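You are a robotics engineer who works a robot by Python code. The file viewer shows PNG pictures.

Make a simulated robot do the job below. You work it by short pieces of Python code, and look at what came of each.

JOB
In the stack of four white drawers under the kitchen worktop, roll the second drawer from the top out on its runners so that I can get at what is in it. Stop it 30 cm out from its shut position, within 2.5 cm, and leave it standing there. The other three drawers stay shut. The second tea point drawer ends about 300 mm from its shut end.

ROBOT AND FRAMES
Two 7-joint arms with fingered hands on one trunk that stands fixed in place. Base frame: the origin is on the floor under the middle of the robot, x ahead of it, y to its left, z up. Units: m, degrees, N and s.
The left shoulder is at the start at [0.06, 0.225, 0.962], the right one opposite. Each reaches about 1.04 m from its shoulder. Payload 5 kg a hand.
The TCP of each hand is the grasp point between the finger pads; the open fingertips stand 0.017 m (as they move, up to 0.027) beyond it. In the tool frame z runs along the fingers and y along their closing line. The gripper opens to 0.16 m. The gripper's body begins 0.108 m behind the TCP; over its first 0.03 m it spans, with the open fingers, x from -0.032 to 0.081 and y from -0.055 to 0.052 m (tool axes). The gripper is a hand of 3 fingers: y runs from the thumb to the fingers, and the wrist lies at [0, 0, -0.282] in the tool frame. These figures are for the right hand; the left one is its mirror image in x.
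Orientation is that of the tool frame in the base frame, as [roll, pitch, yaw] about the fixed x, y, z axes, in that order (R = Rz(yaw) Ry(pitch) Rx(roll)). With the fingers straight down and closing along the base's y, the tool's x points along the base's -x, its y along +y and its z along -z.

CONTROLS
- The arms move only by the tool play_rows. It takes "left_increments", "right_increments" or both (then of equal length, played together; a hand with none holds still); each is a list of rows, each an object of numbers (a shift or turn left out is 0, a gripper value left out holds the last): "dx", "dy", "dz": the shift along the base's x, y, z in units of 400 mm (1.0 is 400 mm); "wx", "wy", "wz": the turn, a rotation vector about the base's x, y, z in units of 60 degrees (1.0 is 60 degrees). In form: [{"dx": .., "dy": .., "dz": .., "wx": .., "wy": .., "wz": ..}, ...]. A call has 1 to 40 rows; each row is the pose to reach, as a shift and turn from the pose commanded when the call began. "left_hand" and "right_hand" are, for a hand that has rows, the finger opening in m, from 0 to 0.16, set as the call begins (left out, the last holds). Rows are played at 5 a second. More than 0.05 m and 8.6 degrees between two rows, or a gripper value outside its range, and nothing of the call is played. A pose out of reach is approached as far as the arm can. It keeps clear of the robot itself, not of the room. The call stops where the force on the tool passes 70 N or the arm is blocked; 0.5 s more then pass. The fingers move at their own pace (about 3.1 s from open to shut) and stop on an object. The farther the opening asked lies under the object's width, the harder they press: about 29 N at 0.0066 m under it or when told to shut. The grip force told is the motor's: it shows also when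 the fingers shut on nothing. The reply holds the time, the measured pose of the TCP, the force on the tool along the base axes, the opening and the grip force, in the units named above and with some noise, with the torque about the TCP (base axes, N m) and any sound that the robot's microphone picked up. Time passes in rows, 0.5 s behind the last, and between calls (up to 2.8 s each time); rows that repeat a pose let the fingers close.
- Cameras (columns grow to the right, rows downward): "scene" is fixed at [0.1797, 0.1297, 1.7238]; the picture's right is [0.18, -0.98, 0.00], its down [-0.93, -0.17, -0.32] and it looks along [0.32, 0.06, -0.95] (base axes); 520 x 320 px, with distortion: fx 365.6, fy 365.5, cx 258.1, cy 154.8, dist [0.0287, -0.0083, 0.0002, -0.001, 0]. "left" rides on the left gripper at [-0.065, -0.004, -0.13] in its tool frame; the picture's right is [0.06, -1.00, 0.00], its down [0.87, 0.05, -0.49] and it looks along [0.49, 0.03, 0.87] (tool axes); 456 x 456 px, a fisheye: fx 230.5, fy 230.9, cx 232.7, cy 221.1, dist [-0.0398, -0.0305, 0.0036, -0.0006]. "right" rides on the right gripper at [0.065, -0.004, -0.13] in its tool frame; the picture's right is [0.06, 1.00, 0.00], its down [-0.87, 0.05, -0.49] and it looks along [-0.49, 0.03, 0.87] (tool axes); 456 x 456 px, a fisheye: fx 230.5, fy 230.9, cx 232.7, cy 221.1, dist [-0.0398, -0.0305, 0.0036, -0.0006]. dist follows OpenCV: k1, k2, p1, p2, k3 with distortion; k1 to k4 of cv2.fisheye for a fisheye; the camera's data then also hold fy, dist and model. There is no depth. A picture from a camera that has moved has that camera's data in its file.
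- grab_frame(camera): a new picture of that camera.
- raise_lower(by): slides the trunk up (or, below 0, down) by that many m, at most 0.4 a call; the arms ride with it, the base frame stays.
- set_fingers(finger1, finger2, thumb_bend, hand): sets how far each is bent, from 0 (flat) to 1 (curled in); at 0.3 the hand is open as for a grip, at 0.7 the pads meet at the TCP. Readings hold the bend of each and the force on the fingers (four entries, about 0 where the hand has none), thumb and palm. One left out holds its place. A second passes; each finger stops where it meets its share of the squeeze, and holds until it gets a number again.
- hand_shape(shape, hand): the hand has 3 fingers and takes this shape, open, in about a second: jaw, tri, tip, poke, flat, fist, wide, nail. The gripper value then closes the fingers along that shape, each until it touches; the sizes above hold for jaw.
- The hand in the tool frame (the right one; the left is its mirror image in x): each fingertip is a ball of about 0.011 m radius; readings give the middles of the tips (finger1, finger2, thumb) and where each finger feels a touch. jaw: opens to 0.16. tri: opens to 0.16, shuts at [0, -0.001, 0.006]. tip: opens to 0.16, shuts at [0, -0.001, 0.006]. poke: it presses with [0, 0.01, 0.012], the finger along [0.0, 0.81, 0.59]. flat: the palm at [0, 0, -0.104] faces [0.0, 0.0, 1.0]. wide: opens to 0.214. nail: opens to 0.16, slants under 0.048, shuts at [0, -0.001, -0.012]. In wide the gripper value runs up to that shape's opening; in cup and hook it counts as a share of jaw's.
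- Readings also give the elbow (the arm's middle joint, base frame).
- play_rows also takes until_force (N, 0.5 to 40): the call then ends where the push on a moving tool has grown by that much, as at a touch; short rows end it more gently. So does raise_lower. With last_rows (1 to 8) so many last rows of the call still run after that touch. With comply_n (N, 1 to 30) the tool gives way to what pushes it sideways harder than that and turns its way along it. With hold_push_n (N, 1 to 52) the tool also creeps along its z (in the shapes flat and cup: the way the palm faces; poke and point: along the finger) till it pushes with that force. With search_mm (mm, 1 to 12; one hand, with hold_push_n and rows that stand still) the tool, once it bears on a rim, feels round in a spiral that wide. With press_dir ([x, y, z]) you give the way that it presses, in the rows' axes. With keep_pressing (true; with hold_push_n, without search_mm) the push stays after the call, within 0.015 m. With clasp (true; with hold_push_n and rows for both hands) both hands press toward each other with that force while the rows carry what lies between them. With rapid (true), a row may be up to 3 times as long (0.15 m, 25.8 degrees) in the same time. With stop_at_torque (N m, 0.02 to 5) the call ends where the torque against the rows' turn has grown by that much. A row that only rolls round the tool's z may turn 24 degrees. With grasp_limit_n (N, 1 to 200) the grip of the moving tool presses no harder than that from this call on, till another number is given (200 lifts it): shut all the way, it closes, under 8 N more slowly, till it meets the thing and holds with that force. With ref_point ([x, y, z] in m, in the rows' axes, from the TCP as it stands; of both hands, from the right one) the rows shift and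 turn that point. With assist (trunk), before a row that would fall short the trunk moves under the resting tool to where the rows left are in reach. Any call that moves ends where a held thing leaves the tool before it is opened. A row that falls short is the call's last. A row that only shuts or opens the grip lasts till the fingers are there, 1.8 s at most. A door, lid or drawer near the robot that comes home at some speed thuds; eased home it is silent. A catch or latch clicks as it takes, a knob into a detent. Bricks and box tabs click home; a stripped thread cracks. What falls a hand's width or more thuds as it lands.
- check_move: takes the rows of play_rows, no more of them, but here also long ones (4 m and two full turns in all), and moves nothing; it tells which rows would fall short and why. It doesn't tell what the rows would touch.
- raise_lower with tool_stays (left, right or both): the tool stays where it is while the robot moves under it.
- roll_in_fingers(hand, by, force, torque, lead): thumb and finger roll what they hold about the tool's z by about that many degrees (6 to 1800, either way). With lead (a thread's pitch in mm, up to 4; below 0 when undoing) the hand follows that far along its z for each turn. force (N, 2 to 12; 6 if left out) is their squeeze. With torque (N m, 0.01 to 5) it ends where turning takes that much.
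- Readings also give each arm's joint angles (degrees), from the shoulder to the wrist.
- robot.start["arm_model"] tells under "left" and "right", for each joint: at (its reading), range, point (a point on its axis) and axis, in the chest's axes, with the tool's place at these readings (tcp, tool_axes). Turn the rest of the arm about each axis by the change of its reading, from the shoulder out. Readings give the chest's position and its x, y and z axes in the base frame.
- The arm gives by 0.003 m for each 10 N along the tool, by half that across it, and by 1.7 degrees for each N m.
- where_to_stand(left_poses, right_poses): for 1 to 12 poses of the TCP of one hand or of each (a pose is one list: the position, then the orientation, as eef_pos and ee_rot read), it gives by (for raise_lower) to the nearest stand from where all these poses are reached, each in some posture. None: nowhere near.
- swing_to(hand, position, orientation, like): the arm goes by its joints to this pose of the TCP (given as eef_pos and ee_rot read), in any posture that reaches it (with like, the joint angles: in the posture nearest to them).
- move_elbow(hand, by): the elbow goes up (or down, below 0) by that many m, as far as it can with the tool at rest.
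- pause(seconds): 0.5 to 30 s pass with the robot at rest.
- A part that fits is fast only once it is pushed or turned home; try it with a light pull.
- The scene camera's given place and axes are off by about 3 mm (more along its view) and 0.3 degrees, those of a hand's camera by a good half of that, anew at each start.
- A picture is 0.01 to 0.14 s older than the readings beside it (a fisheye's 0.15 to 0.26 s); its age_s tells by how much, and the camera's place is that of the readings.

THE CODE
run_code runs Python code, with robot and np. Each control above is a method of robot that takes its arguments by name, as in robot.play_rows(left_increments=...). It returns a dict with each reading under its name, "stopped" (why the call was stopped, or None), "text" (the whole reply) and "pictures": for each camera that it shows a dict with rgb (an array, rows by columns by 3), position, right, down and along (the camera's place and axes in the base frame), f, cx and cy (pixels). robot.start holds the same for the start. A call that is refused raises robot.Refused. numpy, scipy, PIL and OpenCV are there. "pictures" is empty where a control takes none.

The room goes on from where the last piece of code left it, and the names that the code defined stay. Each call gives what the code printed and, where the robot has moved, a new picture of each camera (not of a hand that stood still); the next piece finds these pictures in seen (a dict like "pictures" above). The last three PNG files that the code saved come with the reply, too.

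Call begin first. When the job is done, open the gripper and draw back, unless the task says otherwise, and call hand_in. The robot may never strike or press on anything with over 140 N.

Request:
begin()

```text
The code runs in /workdir/runs/start0.
clock: 0.0
left_eef_pos: [0.5239, 0.5947, 0.9419]
left_ee_rot: [-179.9, 0.0, 179.9]
left_contact_force: [0.0, 0.8, 0.2]
left_ft_torque: [-0.04, 0.04, 0.01]
left_gripper_width: 0.1598
left_grasp_force: 0.0
left_shape: jaw
left_bend: [0.3, 0.3, 0.3]
left_finger forces: [0.0, 0.0, 0.0, 0.0, 0.1, 0.1]
left_fingertips: [[-0.0149, 0.0914, 0.0061], [0.0155, 0.0907, 0.0066], [-0.0008, -0.0922, 0.0046]]
left_joint angles: [17.4, 20.8, -16.9, 74.5, -37.4, 89.1, 33.0]
left_elbow: [0.2273, 0.4037, 1.2784]
right_eef_pos: [0.5927, -0.2662, 0.8928]
right_ee_rot: [-180.0, 0.0, 180.0]
right_contact_force: [0.3, -0.4, 0.6]
right_ft_torque: [-0.01, 0.0, 0.03]
right_gripper_width: 0.1601
right_grasp_force: 0.2
right_shape: jaw
right_bend: [0.3, 0.3, 0.3]
right_finger forces: [0.0, 0.1, 0.0, 0.1, 0.1, 0.0]
right_fingertips: [[0.0146, 0.0899, 0.0071], [-0.0155, 0.0902, 0.0072], [-0.0003, -0.0916, 0.0041]]
right_joint angles: [17.0, 27.2, 28.5, 93.9, -58.4, 82.2, -89.6]
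right_elbow: [0.2698, -0.385, 1.2684]
trunk travel left (down, up): [-0.35, 0.24]
chest position: [0.0002, -0.0007, 0.9612]
chest axes: [[1.0, 0.0, -0.0001], [0.0, 1.0, -0.0001], [0.0001, 0.0001, 1.0]]
at 0 s; pictures: scene, right, left
```

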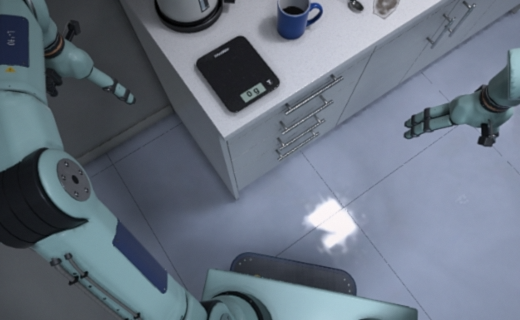

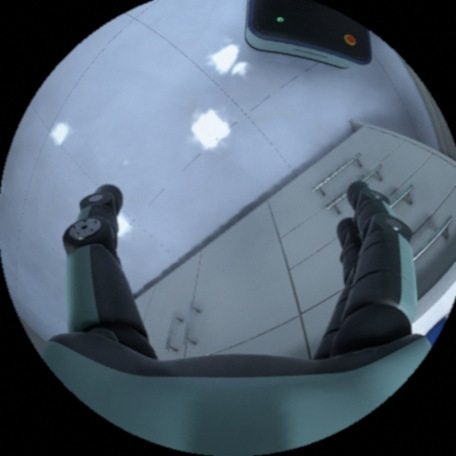

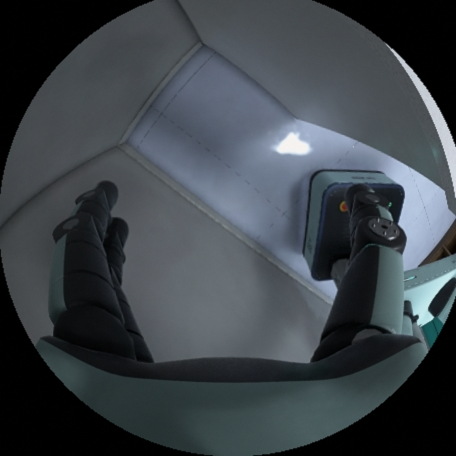

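```python
import numpy as np, cv2
from PIL import Image
print(robot.start.keys())
P=robot.start['pictures']
for k,v in P.items():
    print(k,{a:b for a,b in v.items() if a!='rgb'})
print(robot.start['arm_model'])
def save(im,name,box=None,s=3):
    a=Image.fromarray(im)
    if box: a=a.crop(box)
    a=a.resize((a.width*s,a.height*s),Image.BICUBIC); a.save(name)
save(P['scene']['rgb'],'s.png',None,3)
save(P['scene']['rgb'],'s2.png',(210,50,390,210),7)
save(P['right']['rgb'],'r.png',(256,100,456,330),5)
```

```text
dict_keys(['stopped', 'text', 'clock', 'left_eef_pos', 'left_ee_rot', 'left_contact_force', 'left_ft_torque', 'left_gripper_width', 'left_grasp_force', 'left_shape', 'left_bend', 'left_finger forces', 'left_fingertips', 'left_joint angles', 'left_elbow', 'right_eef_pos', 'right_ee_rot', 'right_contact_force', 'right_ft_torque', 'right_gripper_width', 'right_grasp_force', 'right_shape', 'right_bend', 'right_finger forces', 'right_fingertips', 'right_joint angles', 'right_elbow', 'trunk travel left (down, up)', 'chest position', 'chest axes', 'pictures', 'arm_model'])
scene {'position': array([0.1797, 0.1297, 1.7238]), 'right': array([ 0.1785, -0.9839,  0.    ]), 'down': array([-0.9319, -0.1691, -0.3208]), 'along': array([ 0.3156,  0.0573, -0.9472]), 'f': 365.6, 'cx': 258.1, 'cy': 154.8, 'fy': 365.5, 'dist': array([ 0.0287, -0.0083,  0.0002, -0.001 ,  0.    ]), 'model': 'radial', 'age_s': 0.102}
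right {'position': array([ 0.5248, -0.2688,  1.0218]), 'right': array([-6.240e-02,  9.981e-01,  8.000e-04]), 'down': array([0.8692, 0.054 , 0.4913]), 'along': array([ 0.4904,  0.0313, -0.8709]), 'f': 230.5, 'cx': 232.7, 'cy': 221.1, 'fy': 230.9, 'dist': array([-0.0398, -0.0305,  0.0036, -0.0006]), 'model': 'fisheye', 'age_s': 0.24}
left {'position': array([0.5888, 0.5908, 1.0724]), 'right': array([-6.270e-02, -9.981e-01,  5.000e-04]), 'down': array([-0.8688,  0.0549,  0.492 ]), 'along': array([-0.4911,  0.0304, -0.8706]), 'f': 230.5, 'cx': 232.7, 'cy': 221.1, 'fy': 230.9, 'dist': array([-0.0398, -0.0305,  0.0036, -0.0006]), 'model': 'fisheye', 'age_s': 0.192}
{'left': {'at': [17.43, 20.78, -16.92, 74.49, -37.44, 89.06, 33.01], 'range': [[-129.0, 129.0], [-84.0, 118.0], [-147.0, 147.0], [2.0, 147.0], [-164.0, 164.0], [-164.0, 164.0], [-172.0, 172.0]], 'point': [[0.0599, 0.1662, -0.1603], [0.0599, 0.2248, 0.0001], [0.1007, 0.2754, 0.1015], [0.2257, 0.409, 0.3186], [0.3241, 0.4765, 0.3257], [0.5233, 0.5953, 0.2627], [0.5233, 0.5953, 0.1927]], 'axis': [[-0.0001, 0.3428, 0.9394], [-0.2995, 0.8963, -0.3271], [-0.3385, -0.4204, -0.8419], [-0.5461, 0.8163, -0.1881], [-0.8289, -0.4941, 0.2623], [-0.7263, 0.4716, 0.5002], [-0.0001, -0.0002, 1.0]], 'slides': [False, False, False, False, False, False, False], 'tcp': [0.5233, 0.5953, -0.019], 'tool_axes': [[-1.0, -0.0001, -0.0001], [-0.0001, 1.0, 0.0002], [0.0001, 0.0002, -1.0]]}, 'right': {'at': [16.97, 27.17, 28.46, 93.9, -58.44, 82.17, -89.6], 'range': [[-129.0, 129.0], [-84.0, 118.0], [-147.0, 147.0], [2.0, 147.0], [-164.0, 164.0], [-164.0, 164.0], [-172.0, 172.0]], 'point': [[0.0599, -0.1663, -0.1604], [0.0599, -0.2249, 0.0001], [0.1125, -0.2767, 0.0953], [0.2698, -0.384, 0.3058], [0.3858, -0.3569, 0.2959], [0.5914, -0.2656, 0.2113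], [0.5914, -0.2656, 0.1413]], 'axis': [[0.0001, 0.343, -0.9394], [0.2918, 0.8985, 0.3281], [0.4367, -0.4303, 0.7901], [-0.149, 0.8315, 0.5352], [0.8554, 0.3799, -0.3521], [-0.0056, 0.866, -0.5001], [0.0002, 0.0001, -1.0]], 'slides': [False, False, False, False, False, False, False], 'tcp': [0.5914, -0.2655, -0.0705], 'tool_axes': [[-1.0, 0.0003, -0.0002], [0.0003, 1.0, 0.0001], [0.0002, 0.0001, -1.0]]}}
at 0 s; pictures: s.png, s2.png, r.png
```

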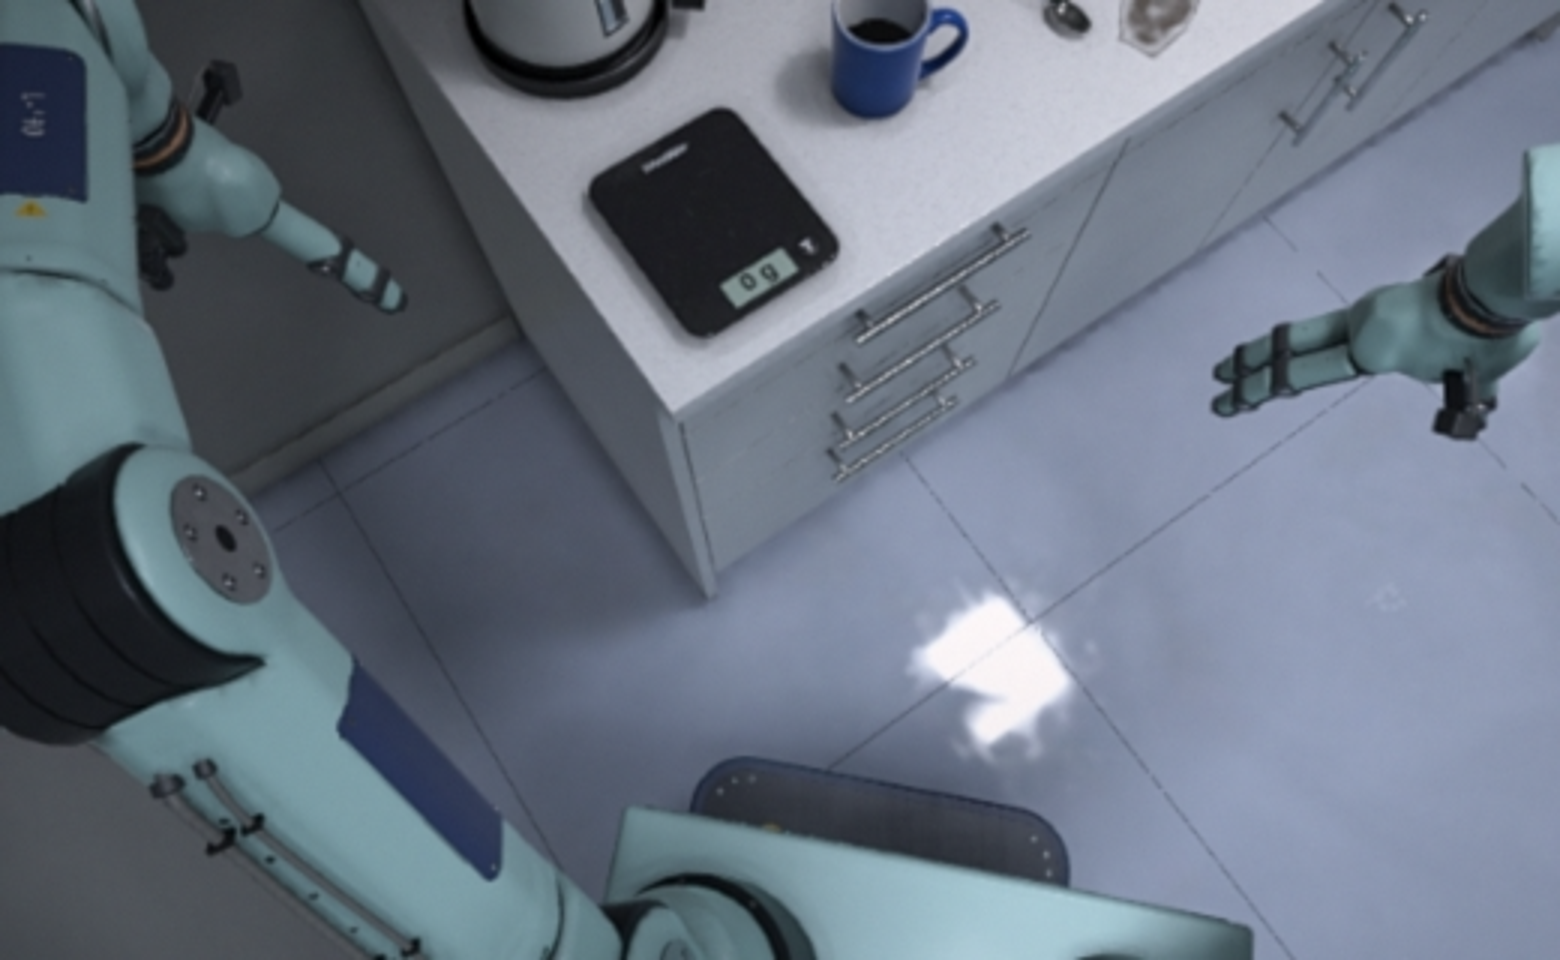

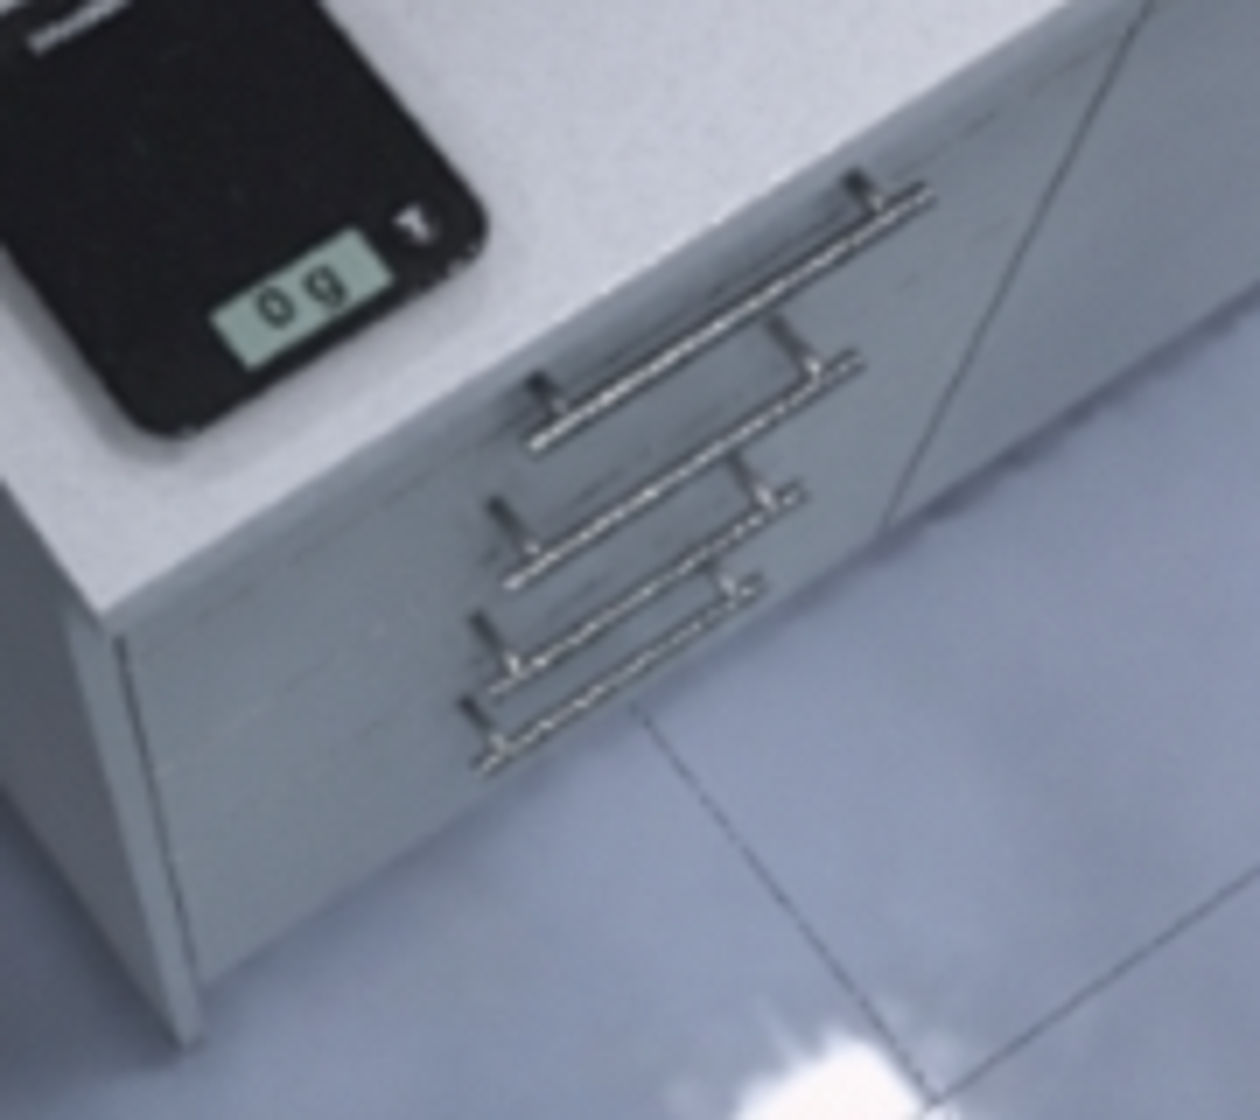

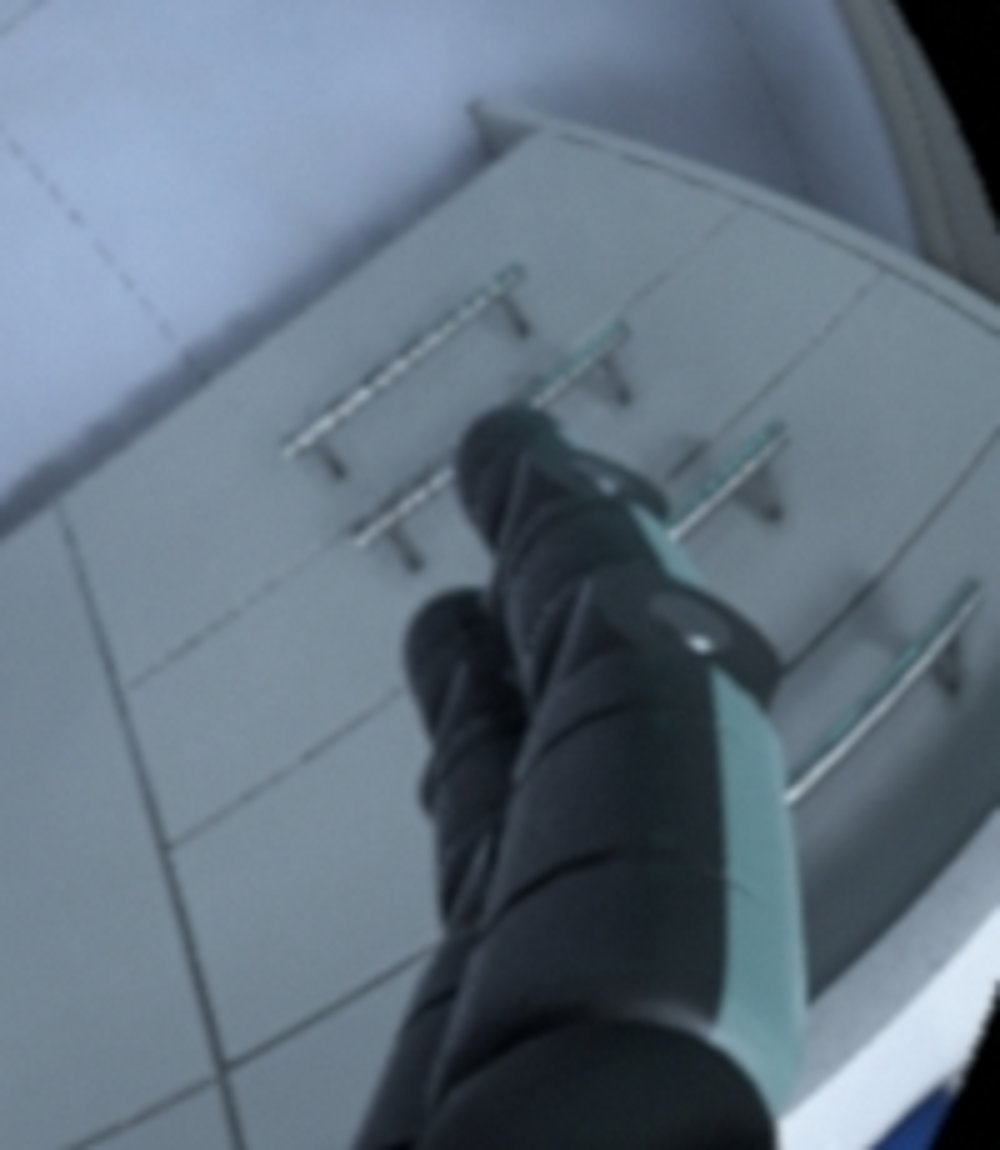

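```python
def ray(c,u,v):
    K=np.array([[c['f'],0,c['cx']],[0,c['fy'],c['cy']],[0,0,1.]])
    p=np.array([[[u,v]]],float)
    if c['model']=='fisheye':
        x=(u-c['cx'])/c['f']; y=(v-c['cy'])/c['fy']; td=np.hypot(x,y); k=c['dist']; t=td
        for i in range(30):
            f=t*(1+k[0]*t**2+k[1]*t**4+k[2]*t**6+k[3]*t**8)-td
            df=1+3*k[0]*t**2+5*k[1]*t**4+7*k[2]*t**6+9*k[3]*t**8
            t-=f/df
        d=np.array([x/td*np.sin(t),y/td*np.sin(t),np.cos(t)])
    else:
        q=cv2.undistortPoints(p,K,np.array(c['dist']))[0,0]; d=np.array([q[0],q[1],1])
    w=d[0]*c['right']+d[1]*c['down']+d[2]*c['along']
    return np.array(c['position']),w/np.linalg.norm(w)
def proj(c,X):
    X=np.array(X,float)-c['position']; d=np.array([X@c['right'],X@c['down'],X@c['along']]); k=c['dist']
    if c['model']=='fisheye':
        r=np.hypot(d[0],d[1]); t=np.arctan2(r,d[2]); td=t*(1+k[0]*t**2+k[1]*t**4+k[2]*t**6+k[3]*t**8)
        return np.array([c['cx']+c['f']*td*d[0]/r,c['cy']+c['fy']*td*d[1]/r])
    K=np.array([[c['f'],0,c['cx']],[0,c['fy'],c['cy']],[0,0,1.]])
    return cv2.projectPoints(d[None],np.zeros(3),np.zeros(3),K,np.array(k))[0][0,0]
def tri(*rs):
    A=np.zeros((3,3));b=np.zeros(3)
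    for o,d in rs:
        M=np.eye(3)-np.outer(d,d);A+=M;b+=M@o
    X=np.linalg.solve(A,b)
    return X,[round(float(np.linalg.norm(np.cross(X-o,d))),4) for o,d in rs]
def up(p,o,s): return ((p[0]+.5)/s-.5+o[0],(p[1]+.5)/s-.5+o[1])
def onz(r,z):
    o,d=r; return o+d*(z-o[2])/d[2]
S=lambda p: ray(P['scene'],*up(p,(210,50),7))
Rr=lambda p: ray(P['right'],*up(p,(256,100),5))
np.set_printoptions(precision=4,suppress=True)
for n,a,b in [('1L',(530,445),(978,588)),('2L',(506,585),(785,430)),('3L',(490,692),(625,328)),('4L',(475,768),(522,268)),('3R',(802,490),(355,542)),('4R',(760,585),(285,452)),('foot',(188,1045),(474,103)),('2Lpost',(495,500),(775,515)),('3Lpost',(478,615),(626,400)),('4Lpost',(466,700),(524,332)),('3Rpost',(735,455),(415,568)),('botR',(888,528),(60,500))]:
    print(n,*tri(S(a),Rr(b)))
S1=lambda p: ray(P['scene'],*up(p,(0,0),3))
for z in (0.85,0.9):
    a=onz(S1((675,412)),z);b=onz(S1((1325,0)),z);c=onz(S1((360,0)),z)
    print(a,b,c,np.degrees(np.arctan2(*(b-a)[1::-1])),np.degrees(np.arctan2(*(c-a)[1::-1])))
```

```text
1L [0.6147 0.1331 0.8084] [0.0021, 0.0021]
2L [0.6149 0.1333 0.6631] [0.0017, 0.0017]
3L [0.6157 0.1324 0.5185] [0.0021, 0.0021]
4L [0.615  0.1335 0.3956] [0.0026, 0.0026]
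3R [ 0.7568 -0.0076  0.5142] [0.0005, 0.0005]
4R [ 0.7568 -0.006   0.3862] [0.0005, 0.0005]
foot [0.5135 0.2946 0.0063] [0.0022, 0.0022]
2Lpost [0.6554 0.1449 0.6626] [0.0013, 0.0013]
3Lpost [0.6554 0.1451 0.519 ] [0.0019, 0.0019]
4Lpost [0.6549 0.1452 0.3941] [0.0012, 0.0012]
3Rpost [0.7663 0.0295 0.5212] [0.001, 0.001]
botR [ 0.8947 -0.104   0.1817] [0.0041, 0.0041]
[0.503  0.2755 0.85  ] [ 1.0362 -0.2581  0.85  ] [0.8691 0.6648 0.85  ] -45.02061757972895 46.76133958069624
[0.4845 0.2672 0.9   ] [ 0.9872 -0.2359  0.9   ] [0.8296 0.6342 0.9   ] -45.02061757972895 46.76133958069624
at 0 s; pictures: none, as the robot has not moved
```

```python
from scipy.spatial.transform import Rotation as Rot
a=np.array([1,1,0])/np.sqrt(2); t=np.array([1,-1,0])/np.sqrt(2); Z=np.array([0,0,1.])
H=np.array([0.686,0.063,0.662])
def ori(tilt,sg=1):
    z=a*np.cos(np.radians(tilt))-Z*np.sin(np.radians(tilt))
    y=sg*(Z*np.cos(np.radians(tilt))+a*np.sin(np.radians(tilt)))
    return Rot.from_matrix(np.c_[np.cross(y,z),y,z])
def eul(R): return R.as_euler('xyz',degrees=True).tolist()
cur=robot.start
def pose(r=None):
    r=r or cur
    return np.array(r['right_eef_pos']),Rot.from_euler('xyz',r['right_ee_rot'],degrees=True)
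def row(dp,w=(0,0,0)):
    return dict(dx=float(dp[0]/.4),dy=float(dp[1]/.4),dz=float(dp[2]/.4),wx=float(w[0]/60),wy=float(w[1]/60),wz=float(w[2]/60))
p0,R0=pose()
for tilt in (0,15,30):
  for sg in (1,-1):
    R=ori(tilt,sg)
    ps=[list(H-a*d)+eul(R) for d in (0,0.15,0.3,0.4)]
    r=robot.where_to_stand(right_poses=ps); print(tilt,sg,r['text'])
    w=(R*R0.inv()).as_rotvec(degrees=True)
    r=robot.check_move(right_increments=[row(H-a*d-p0,w) for d in (0.2,0.1,0,0.1,0.2,0.3,0.35,0.4)]); print('   ',r['text'])
for z in (0.1,0.2,0.3): print(onz(S1((750,758)),z),onz(S1((1040,815)),z))
for z in (0.9,1.0,1.1): print(onz(S1((628,808)),z),onz(S1((1250,928)),z))
```

```text
0 1 by: 0.0
    every row is in reach
right fingertips at the last pose, as now bent (base frame): [[0.396, -0.204, 0.751], [0.418, -0.225, 0.751], [0.406, -0.216, 0.569]]
0 -1 by: 0.0
    right hand would fall short: row 1, 2, 3, 4, 5, 6, 7, 8 (row 1: joint 4, 5 at its end (1 is at the shoulder); short by 0.159 m and 78.0 degrees; another posture of the arm reaches the last pose; with assist the robot looks for a place from which the rows are in reach)
right fingertips at the last pose, as now bent (base frame): [[0.418, -0.225, 0.571], [0.396, -0.204, 0.571], [0.406, -0.216, 0.753]]
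15 1 by: 0.0
    every row is in reach
right fingertips at the last pose, as now bent (base frame): [[0.413, -0.187, 0.746], [0.434, -0.208, 0.746], [0.389, -0.232, 0.57]]
15 -1 by: 0.0
    right hand would fall short: row 1 (row 1: joint 4 at its end (1 is at the shoulder); short by 0.124 m and 60.0 degrees; another posture of the arm reaches the last pose; with assist the robot looks for a place from which the rows are in reach)
right fingertips at the last pose, as now bent (base frame): [[0.401, -0.241, 0.572], [0.38, -0.22, 0.572], [0.422, -0.199, 0.748]]
30 1 by: 0.1
    right hand would fall short: row 8 (row 8: joint 4 at its end (1 is at the shoulder); short by 0.049 m and 0.0 degrees; the last pose is in reach with the trunk moved by 0.05 m; with assist the robot looks for a place from which the rows are in reach)
right fingertips at the last pose, as now bent (base frame): [[0.428, -0.172, 0.735], [0.449, -0.194, 0.735], [0.373, -0.249, 0.578]]
30 -1 by: 0.1
    right hand would fall short: row 8 (row 8: joint 4 at its end (1 is at the shoulder); short by 0.038 m and 0.0 degrees; the last pose is in reach with the trunk moved by 0.05 m; with assist the robot looks for a place from which the rows are in reach)
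right fingertips at the last pose, as now bent (base frame): [[0.385, -0.257, 0.579], [0.364, -0.236, 0.579], [0.438, -0.184, 0.738]]
[0.2794 0.1845 0.1   ] [ 0.2766 -0.231   0.1   ]
[0.2732 0.1811 0.2   ] [ 0.2707 -0.2088  0.2   ]
[0.2671 0.1778 0.3   ] [ 0.2647 -0.1866  0.3   ]
[0.181  0.2369 0.9   ] [ 0.1816 -0.2025  0.9   ]
[0.1808 0.2239 1.    ] [ 0.1814 -0.1621  1.    ]
[0.1807 0.2108 1.1   ] [ 0.1811 -0.1218  1.1   ]
at 0 s; pictures: scene
```

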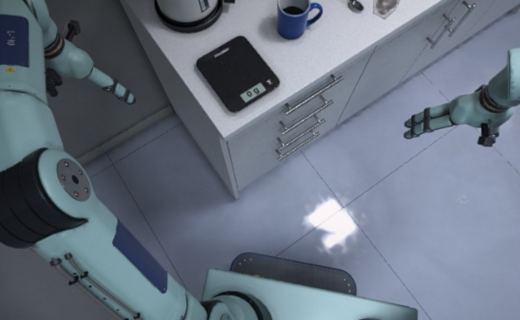

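```python
def rep(r):
    global cur
    cur=r
    print('stopped',r['stopped'])
    for k in ['clock','right_eef_pos','right_ee_rot','right_contact_force','right_ft_torque','right_gripper_width','right_grasp_force','right_finger forces','right_fingertips','right_joint angles','right_elbow','chest position']:
        print(' ',k,r.get(k))
    ex=[l for l in r['text'].split('\n') if not l.startswith(('left_','right_','chest','clock','trunk'))]
    print(ex)
def goto(p,R,step=0.025,ang=5,hold=1,**kw):
    p0,R0=pose(); w=(R*R0.inv()).as_rotvec(degrees=True); dp=np.array(p)-p0
    n=int(max(1,np.ceil(np.linalg.norm(dp)/step),np.ceil(np.linalg.norm(w)/ang)))
    rows=[row(dp*(i+1)/n,w*(i+1)/n) for i in range(n)]; rows+= [rows[-1]]*hold
    r=robot.play_rows(right_increments=rows,**kw); rep(r); return r
RG=ori(0,1)
r=goto(H-a*0.18,RG)
```

```text
stopped None
  clock 4.7
  right_eef_pos [0.5581, -0.0629, 0.6609]
  right_ee_rot [89.8, -0.2, 135.1]
  right_contact_force [1.1, 0.3, -0.3]
  right_ft_torque [0.02, -0.01, 0.02]
  right_gripper_width 0.1602
  right_grasp_force 0.0
  right_finger forces [0.1, 0.0, 0.0, 0.1, 0.0, 0.0]
  right_fingertips [[0.0153, 0.0897, 0.0056], [-0.0149, 0.0895, 0.0055], [-0.0003, -0.0916, 0.0041]]
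  right_joint angles [86.7, 109.5, 54.9, 123.8, -51.4, -6.1, -85.4]
  right_elbow [0.1123, -0.5171, 0.6922]
  chest position [0.0001, -0.0008, 0.9615]
["right joints allow a turn about the tool's z of: [360.0, -240.0]"]
at 5 s; pictures: scene, right
```

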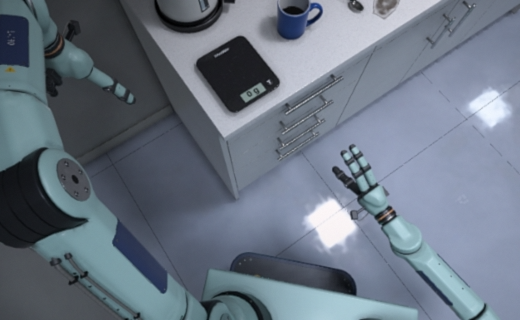

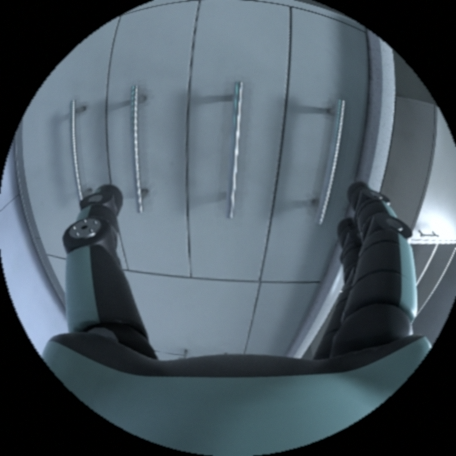

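```python
V1={k:dict(v) for k,v in seen.items()}
c=V1['right']
save(c['rgb'],'r.png',(110,60,370,250),6)
save(c['rgb'],'r_all.png',None,3)
for X in [(0.6149,0.1333,0.6631),(0.7568,-0.007,0.662),(0.6147,0.1331,0.8084),(0.6157,0.1324,0.5185),(0.6554,0.1449,0.6626)]:
    u=proj(c,X); print(u,(u-[110,60]+.5)*6-.5)
```

```text
[239.259   81.5659] [778.0541 131.8954]
[229.781  215.8916] [721.186  937.8493]
[340.8025  98.8915] [1387.3152  235.8488]
[134.9363  86.3956] [152.1181 160.8738]
[237.2816  96.5581] [766.1897 221.8487]
at 5 s; pictures: r.png, r_all.png
```

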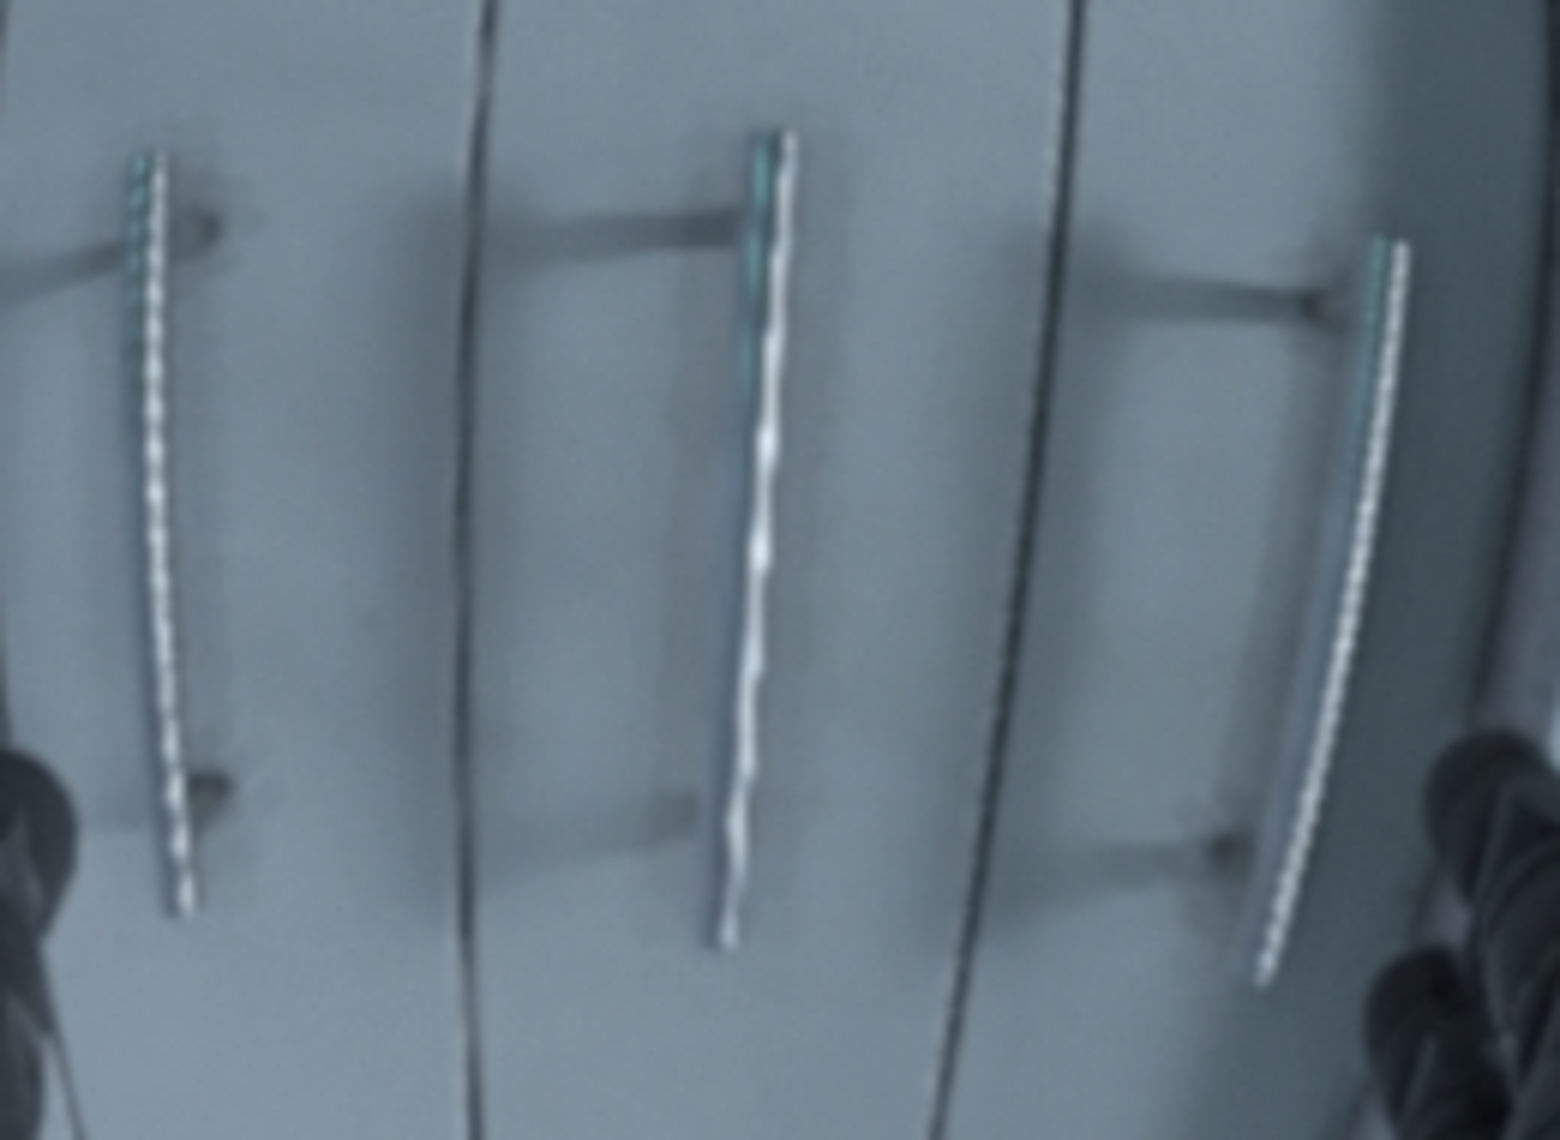

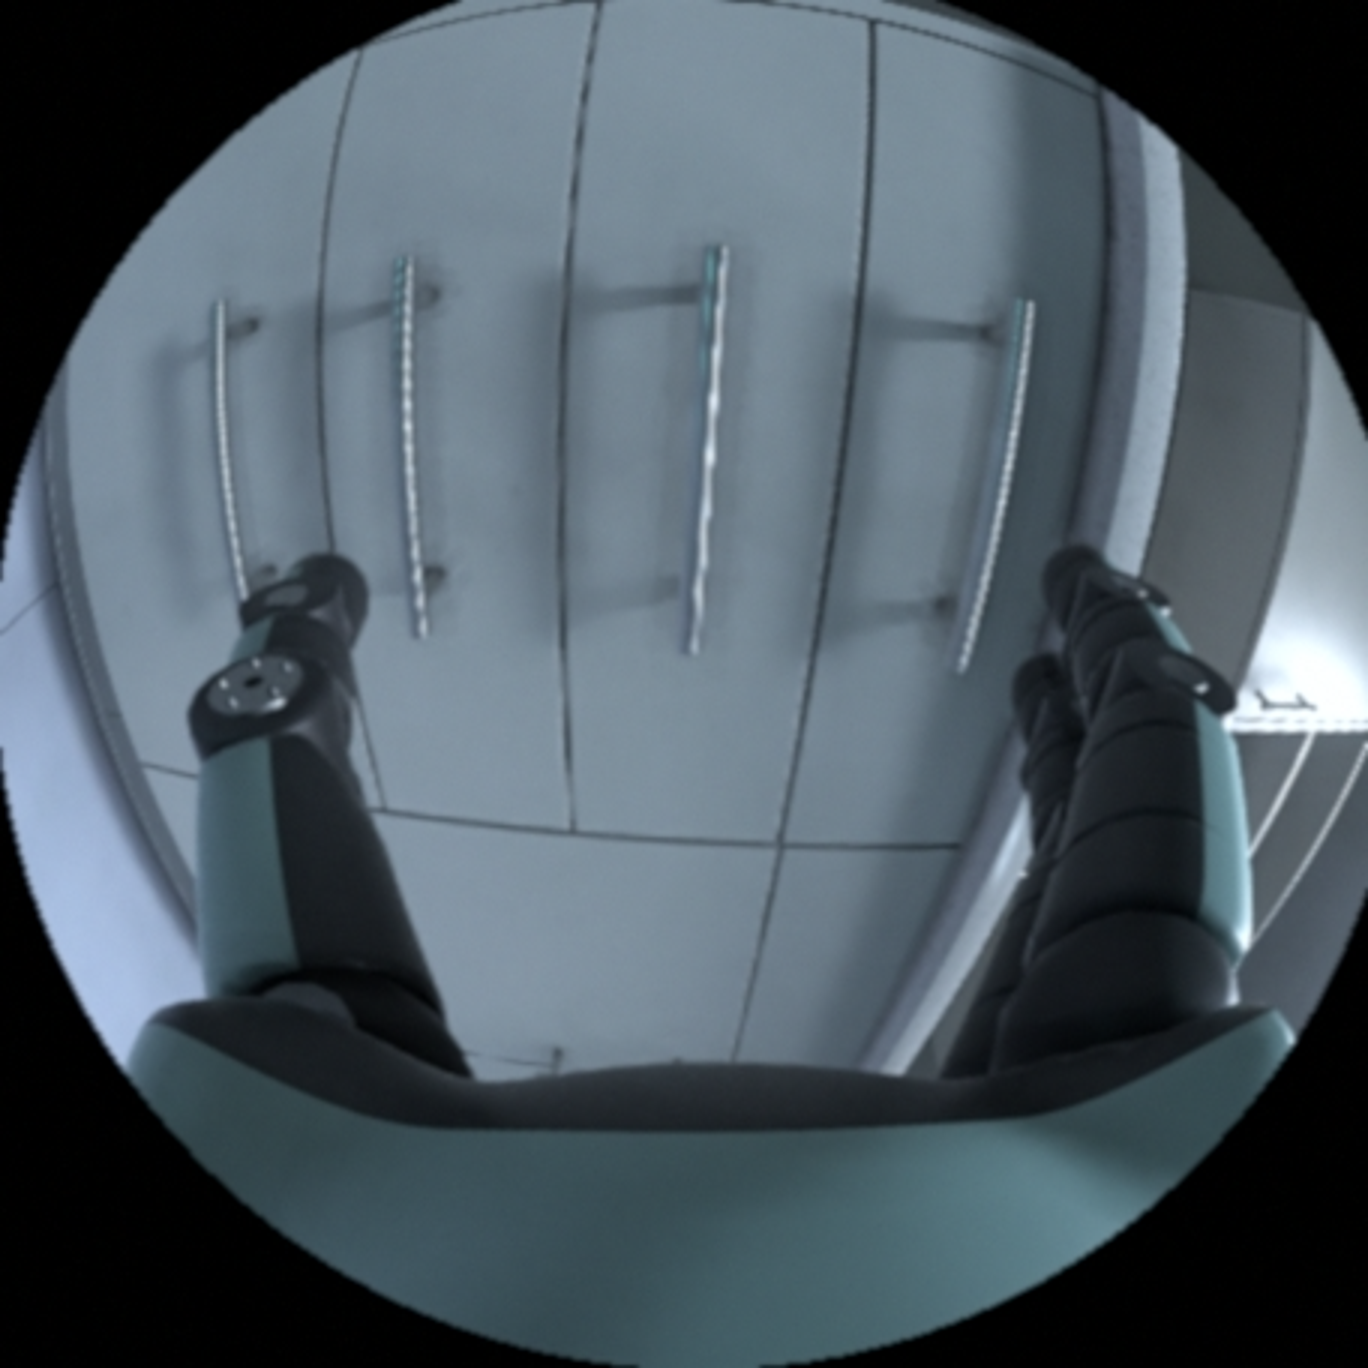

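```python
R1=lambda p: ray(V1['right'],*up(p,(110,60),6))
L,e=tri(S((506,585)),Rr((785,430)),R1((773,130)));print(L,e)
Rg,e=tri(S((860,360)),R1((720,948)));print(Rg,e)
print((L+Rg)/2,np.degrees(np.arctan2(*(Rg-L)[1::-1])))
for n,x in [('1L',(S((530,445)),Rr((978,588)),R1((1388,240)))),('1R',(S((932,192)),R1((1255,982)))),('3L',(S((490,692)),Rr((625,328)),R1((147,153)))),('3R',(S((802,490)),Rr((355,542)),R1((180,915)))),('3Lp',(S((478,615)),Rr((626,400)),R1((208,228)))),('3Rp',(S((735,455)),Rr((415,568)),R1((218,790))))]:
    X,e=tri(*x);print(n,X,e,X@a)
H=(L+Rg)/2
p0,R0=pose()
r=robot.check_move(right_increments=[row(H-a*d-p0) for d in (0.1,0,0.05,0.1,0.15,0.2,0.25,0.3,0.35,0.4)]); print('   ',r['text'])
r=goto(H-a*0.06,RG,step=0.015,hold=6,right_hand=0.06)
save(seen['right']['rgb'] if False else robot.grab_frame(camera='right')['pictures']['right']['rgb'],'r_all.png',None,3)
```

```text
[0.6151 0.1337 0.6623] [0.0018, 0.0016, 0.0004]
[ 0.7567 -0.0094  0.6618] [0.0003, 0.0003]
[0.6859 0.0621 0.662 ] -45.308126290424994
1L [0.6149 0.1327 0.8086] [0.0019, 0.0023, 0.0006] 0.5286531438108447
1R [ 0.7577 -0.0105  0.8083] [0.0006, 0.0006] 0.5283243778029224
3L [0.6154 0.1332 0.5174] [0.0028, 0.0015, 0.0015] 0.5293244491696186
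3R [ 0.7563 -0.0079  0.5155] [0.0006, 0.0007, 0.0003] 0.5291922862150039
3Lp [0.655  0.1453 0.5194] [0.0021, 0.0018, 0.0009] 0.5659182561321817
3Rp [0.7673 0.031  0.5178] [0.0024, 0.0005, 0.002] 0.5645028853699274
    every row is in reach
right fingertips at the last pose, as now bent (base frame): [[0.396, -0.207, 0.752], [0.417, -0.228, 0.752], [0.406, -0.218, 0.57]]
stopped None
  clock 7.7
  right_eef_pos [0.6438, 0.0184, 0.6616]
  right_ee_rot [90.1, 0.0, 135.0]
  right_contact_force [-0.3, -0.1, -0.2]
  right_ft_torque [0.01, -0.02, -0.02]
  right_gripper_width 0.0604
  right_grasp_force 0.0
  right_finger forces [0.0, 0.0, 0.0, 0.0, 0.0, 0.1]
  right_fingertips [[0.0151, 0.0398, 0.0057], [-0.0151, 0.0399, 0.0059], [-0.0003, -0.0422, 0.0048]]
  right_joint angles [66.1, 111.6, 58.8, 111.8, -43.7, -16.2, -81.9]
  right_elbow [0.2395, -0.4666, 0.695]
  chest position [0.0002, -0.0007, 0.9616]
["right joints allow a turn about the tool's z of: [290.0, -280.0]"]
at 8 s; pictures: scene, right, r_all.png
```

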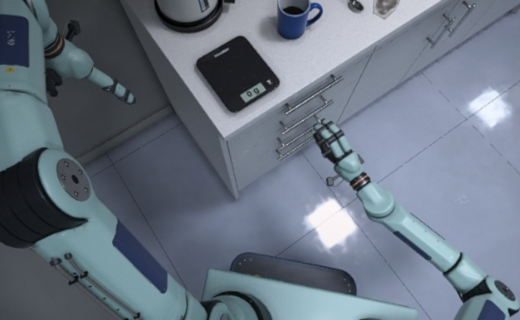

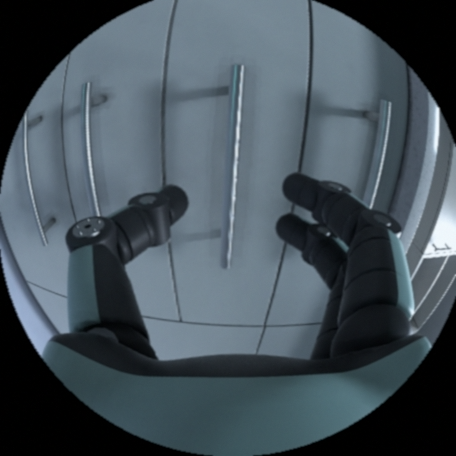

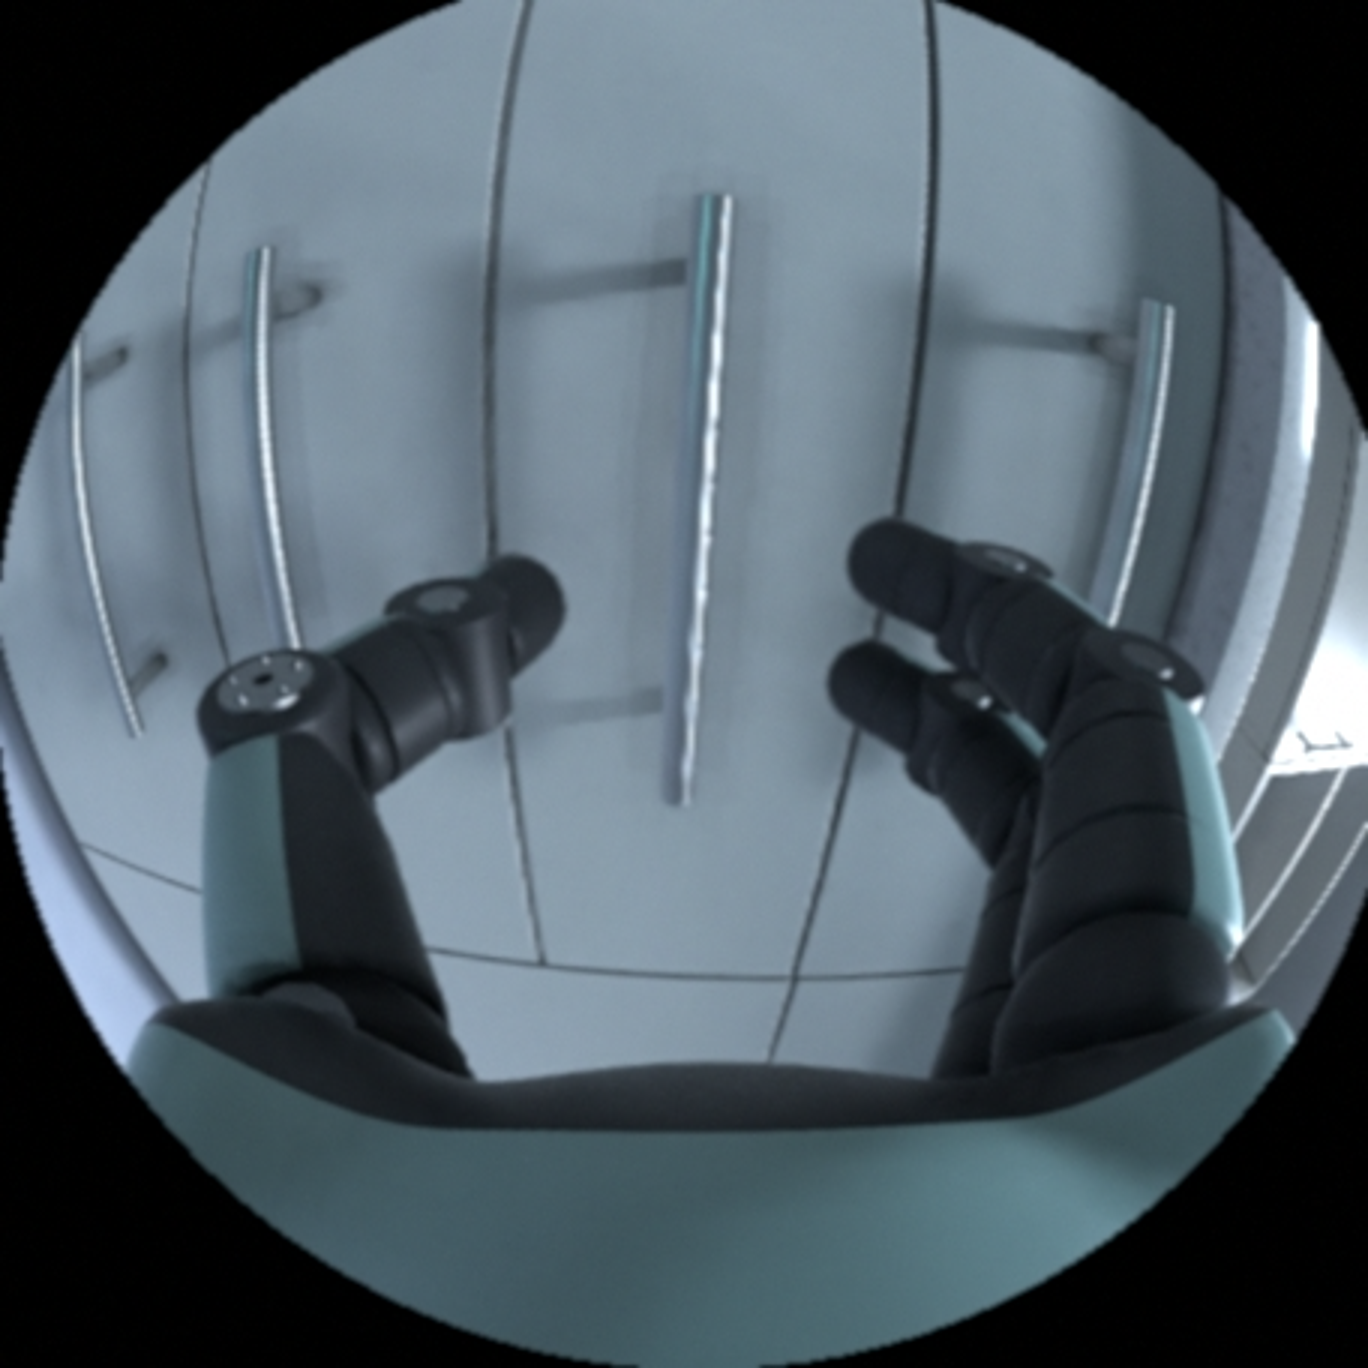

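```python
V2={k:dict(v) for k,v in seen.items()}
R2=lambda p: ray(V2['right'],*up(p,(0,0),3))
print(tri(S((506,585)),R1((773,130)),R2((714,194))),tri(S((860,360)),R1((720,948)),R2((678,805))))
r=goto(H+a*0.007,RG,step=0.006,hold=2,until_force=6)
```

```text
(array([0.6162, 0.1344, 0.6611]), [0.0015, 0.0011, 0.0016]) (array([ 0.7569, -0.0096,  0.6613]), [0.0004, 0.0005, 0.0006])
stopped None
  clock 11.1
  right_eef_pos [0.6901, 0.0656, 0.6617]
  right_ee_rot [90.1, 0.0, 135.0]
  right_contact_force [0.1, -0.5, 0.7]
  right_ft_torque [0.04, 0.01, 0.0]
  right_gripper_width 0.0604
  right_grasp_force 0.1
  right_finger forces [0.0, 0.0, 0.0, 0.0, 0.0, 0.0]
  right_fingertips [[0.0151, 0.0398, 0.0057], [-0.0151, 0.0399, 0.0059], [-0.0003, -0.0422, 0.0048]]
  right_joint angles [53.7, 110.6, 59.5, 103.0, -47.6, -21.7, -69.4]
  right_elbow [0.3061, -0.4309, 0.7153]
  chest position [0.0001, 0.0007, 0.9617]
["right joints allow a turn about the tool's z of: [270.0, -270.0]"]
at 11 s; pictures: scene, right
```

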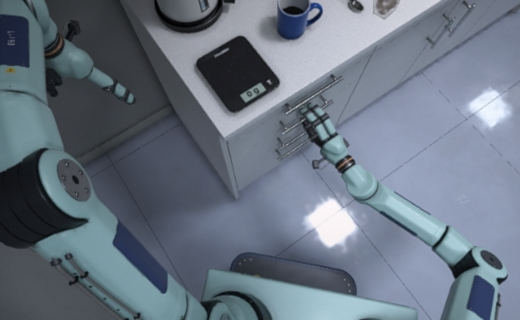

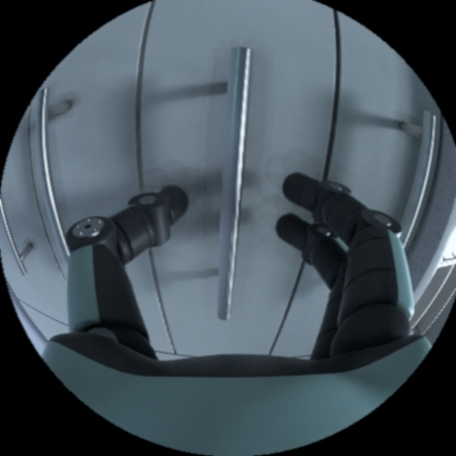

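```python
V3={k:dict(v) for k,v in seen.items()}
r=robot.play_rows(right_increments=[row((0,0,0))]*10,right_hand=0.0); rep(r)
print(r['text'])
```

```text
stopped None
  clock 15.8
  right_eef_pos [0.6922, 0.0699, 0.66]
  right_ee_rot [90.0, -0.1, 135.1]
  right_contact_force [8.2, 6.4, 0.6]
  right_ft_torque [0.03, -0.08, 0.0]
  right_gripper_width 0.0009
  right_grasp_force 28.4
  right_finger forces [8.9, 8.9, 0.0, 0.1, 21.1, 0.0]
  right_fingertips [[0.0148, 0.0037, 0.0035], [-0.015, 0.0037, 0.004], [-0.0006, -0.0093, 0.0024]]
  right_joint angles [53.4, 111.0, 59.7, 102.3, -48.0, -21.3, -69.3]
  right_elbow [0.3064, -0.427, 0.7166]
  chest position [0.0006, 0.0002, 0.9618]
["right joints allow a turn about the tool's z of: [270.0, -270.0]"]
clock: 15.8
left_eef_pos: [0.5233, 0.5941, 0.9422]
left_ee_rot: [-179.9, 0.0, 179.9]
left_contact_force: [0.2, -1.0, -0.8]
left_mean force: [-0.1, 0.01, -0.02]
left_ft_torque: [-0.01, 0.03, -0.01]
left_gripper_width: 0.1598
left_grasp_force: 0.0
left_shape: jaw
left_bend: [0.3, 0.3, 0.3]
left_finger forces: [0.1, 0.0, 0.0, 0.0, 0.1, 0.0]
left_fingertips: [[-0.0149, 0.0914, 0.0061], [0.0155, 0.0907, 0.0066], [-0.0008, -0.0922, 0.0046]]
left_joint angles: [17.4, 20.8, -16.9, 74.4, -37.5, 89.2, 32.9]
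left_elbow: [0.2254, 0.4078, 1.2809]
right_eef_pos: [0.6922, 0.0699, 0.66]
right_ee_rot: [90.0, -0.1, 135.1]
right_contact_force: [8.2, 6.4, 0.6]
right_mean force: [2.95, 2.2, -0.11]
right_ft_torque: [0.03, -0.08, 0.0]
right_gripper_width: 0.0009
right_grasp_force: 28.4
right_shape: jaw
right_bend: [0.73, 0.73, 0.69]
right_finger forces: [8.9, 8.9, 0.0, 0.1, 21.1, 0.0]
right_fingertips: [[0.0148, 0.0037, 0.0035], [-0.015, 0.0037, 0.004], [-0.0006, -0.0093, 0.0024]]
right_touch: [[0.0155, 0.0029, -0.0041], [-0.0152, 0.002, -0.0039], [-0.0004, -0.0044, -0.0058]]
right_joint angles: [53.4, 111.0, 59.7, 102.3, -48.0, -21.3, -69.3]
right_elbow: [0.3064, -0.427, 0.7166]
right joints allow a turn about the tool's z of: [270.0, -270.0]
trunk travel left (down, up): [-0.35, 0.24]
chest position: [0.0006, 0.0002, 0.9618]
chest axes: [[1.0, 0.0, -0.0008], [0.0, 1.0, -0.0004], [0.0008, 0.0004, 1.0]]
at 16 s; pictures: scene, right
```

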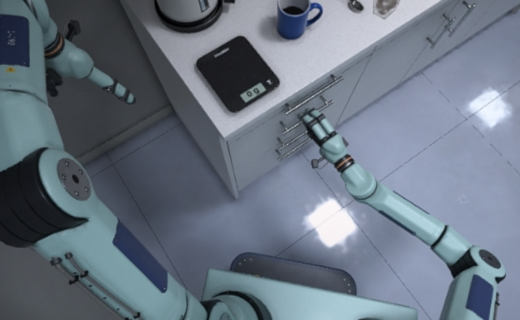

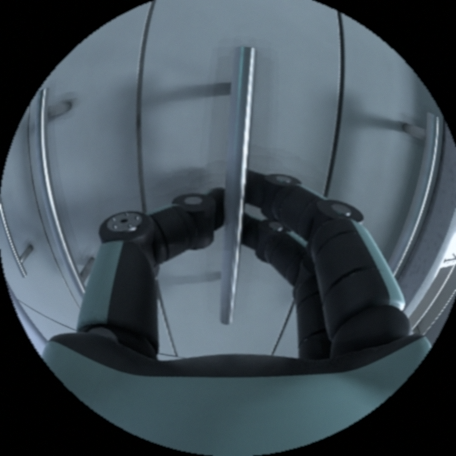

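```python
pg,_=pose()
rows=[row(-a*0.003*(i+1)) for i in range(10)]; rows+=[rows[-1]]*2
r=robot.play_rows(right_increments=rows,until_force=35); rep(r)
print(r.get('right_touch'),r.get('right_mean force'),(pose()[0]-H)@a,(pose()[0]-H)@t)
```

```text
stopped None
  clock 18.4
  right_eef_pos [0.6693, 0.0484, 0.6596]
  right_ee_rot [90.0, -0.1, 135.1]
  right_contact_force [3.9, 3.0, -1.6]
  right_ft_torque [0.03, -0.04, 0.01]
  right_gripper_width 0.0002
  right_grasp_force 29.2
  right_finger forces [0.0, 0.0, 0.0, 0.0, 21.0, 0.1]
  right_fingertips [[0.0155, 0.0022, 0.0025], [-0.0143, 0.0019, 0.0029], [0.0001, -0.0083, 0.002]]
  right_joint angles [55.3, 106.2, 54.8, 106.5, -52.0, -26.2, -60.4]
  right_elbow [0.2997, -0.4552, 0.738]
  chest position [0.0015, -0.0, 0.9627]
["right joints allow a turn about the tool's z of: [280.0, -270.0]"]
[None, None, [0.0001, -0.0036, -0.0039]] [3.95, 2.35, -0.75] -0.021425094713217126 -0.002000488287726138
at 18 s; pictures: scene, right
```

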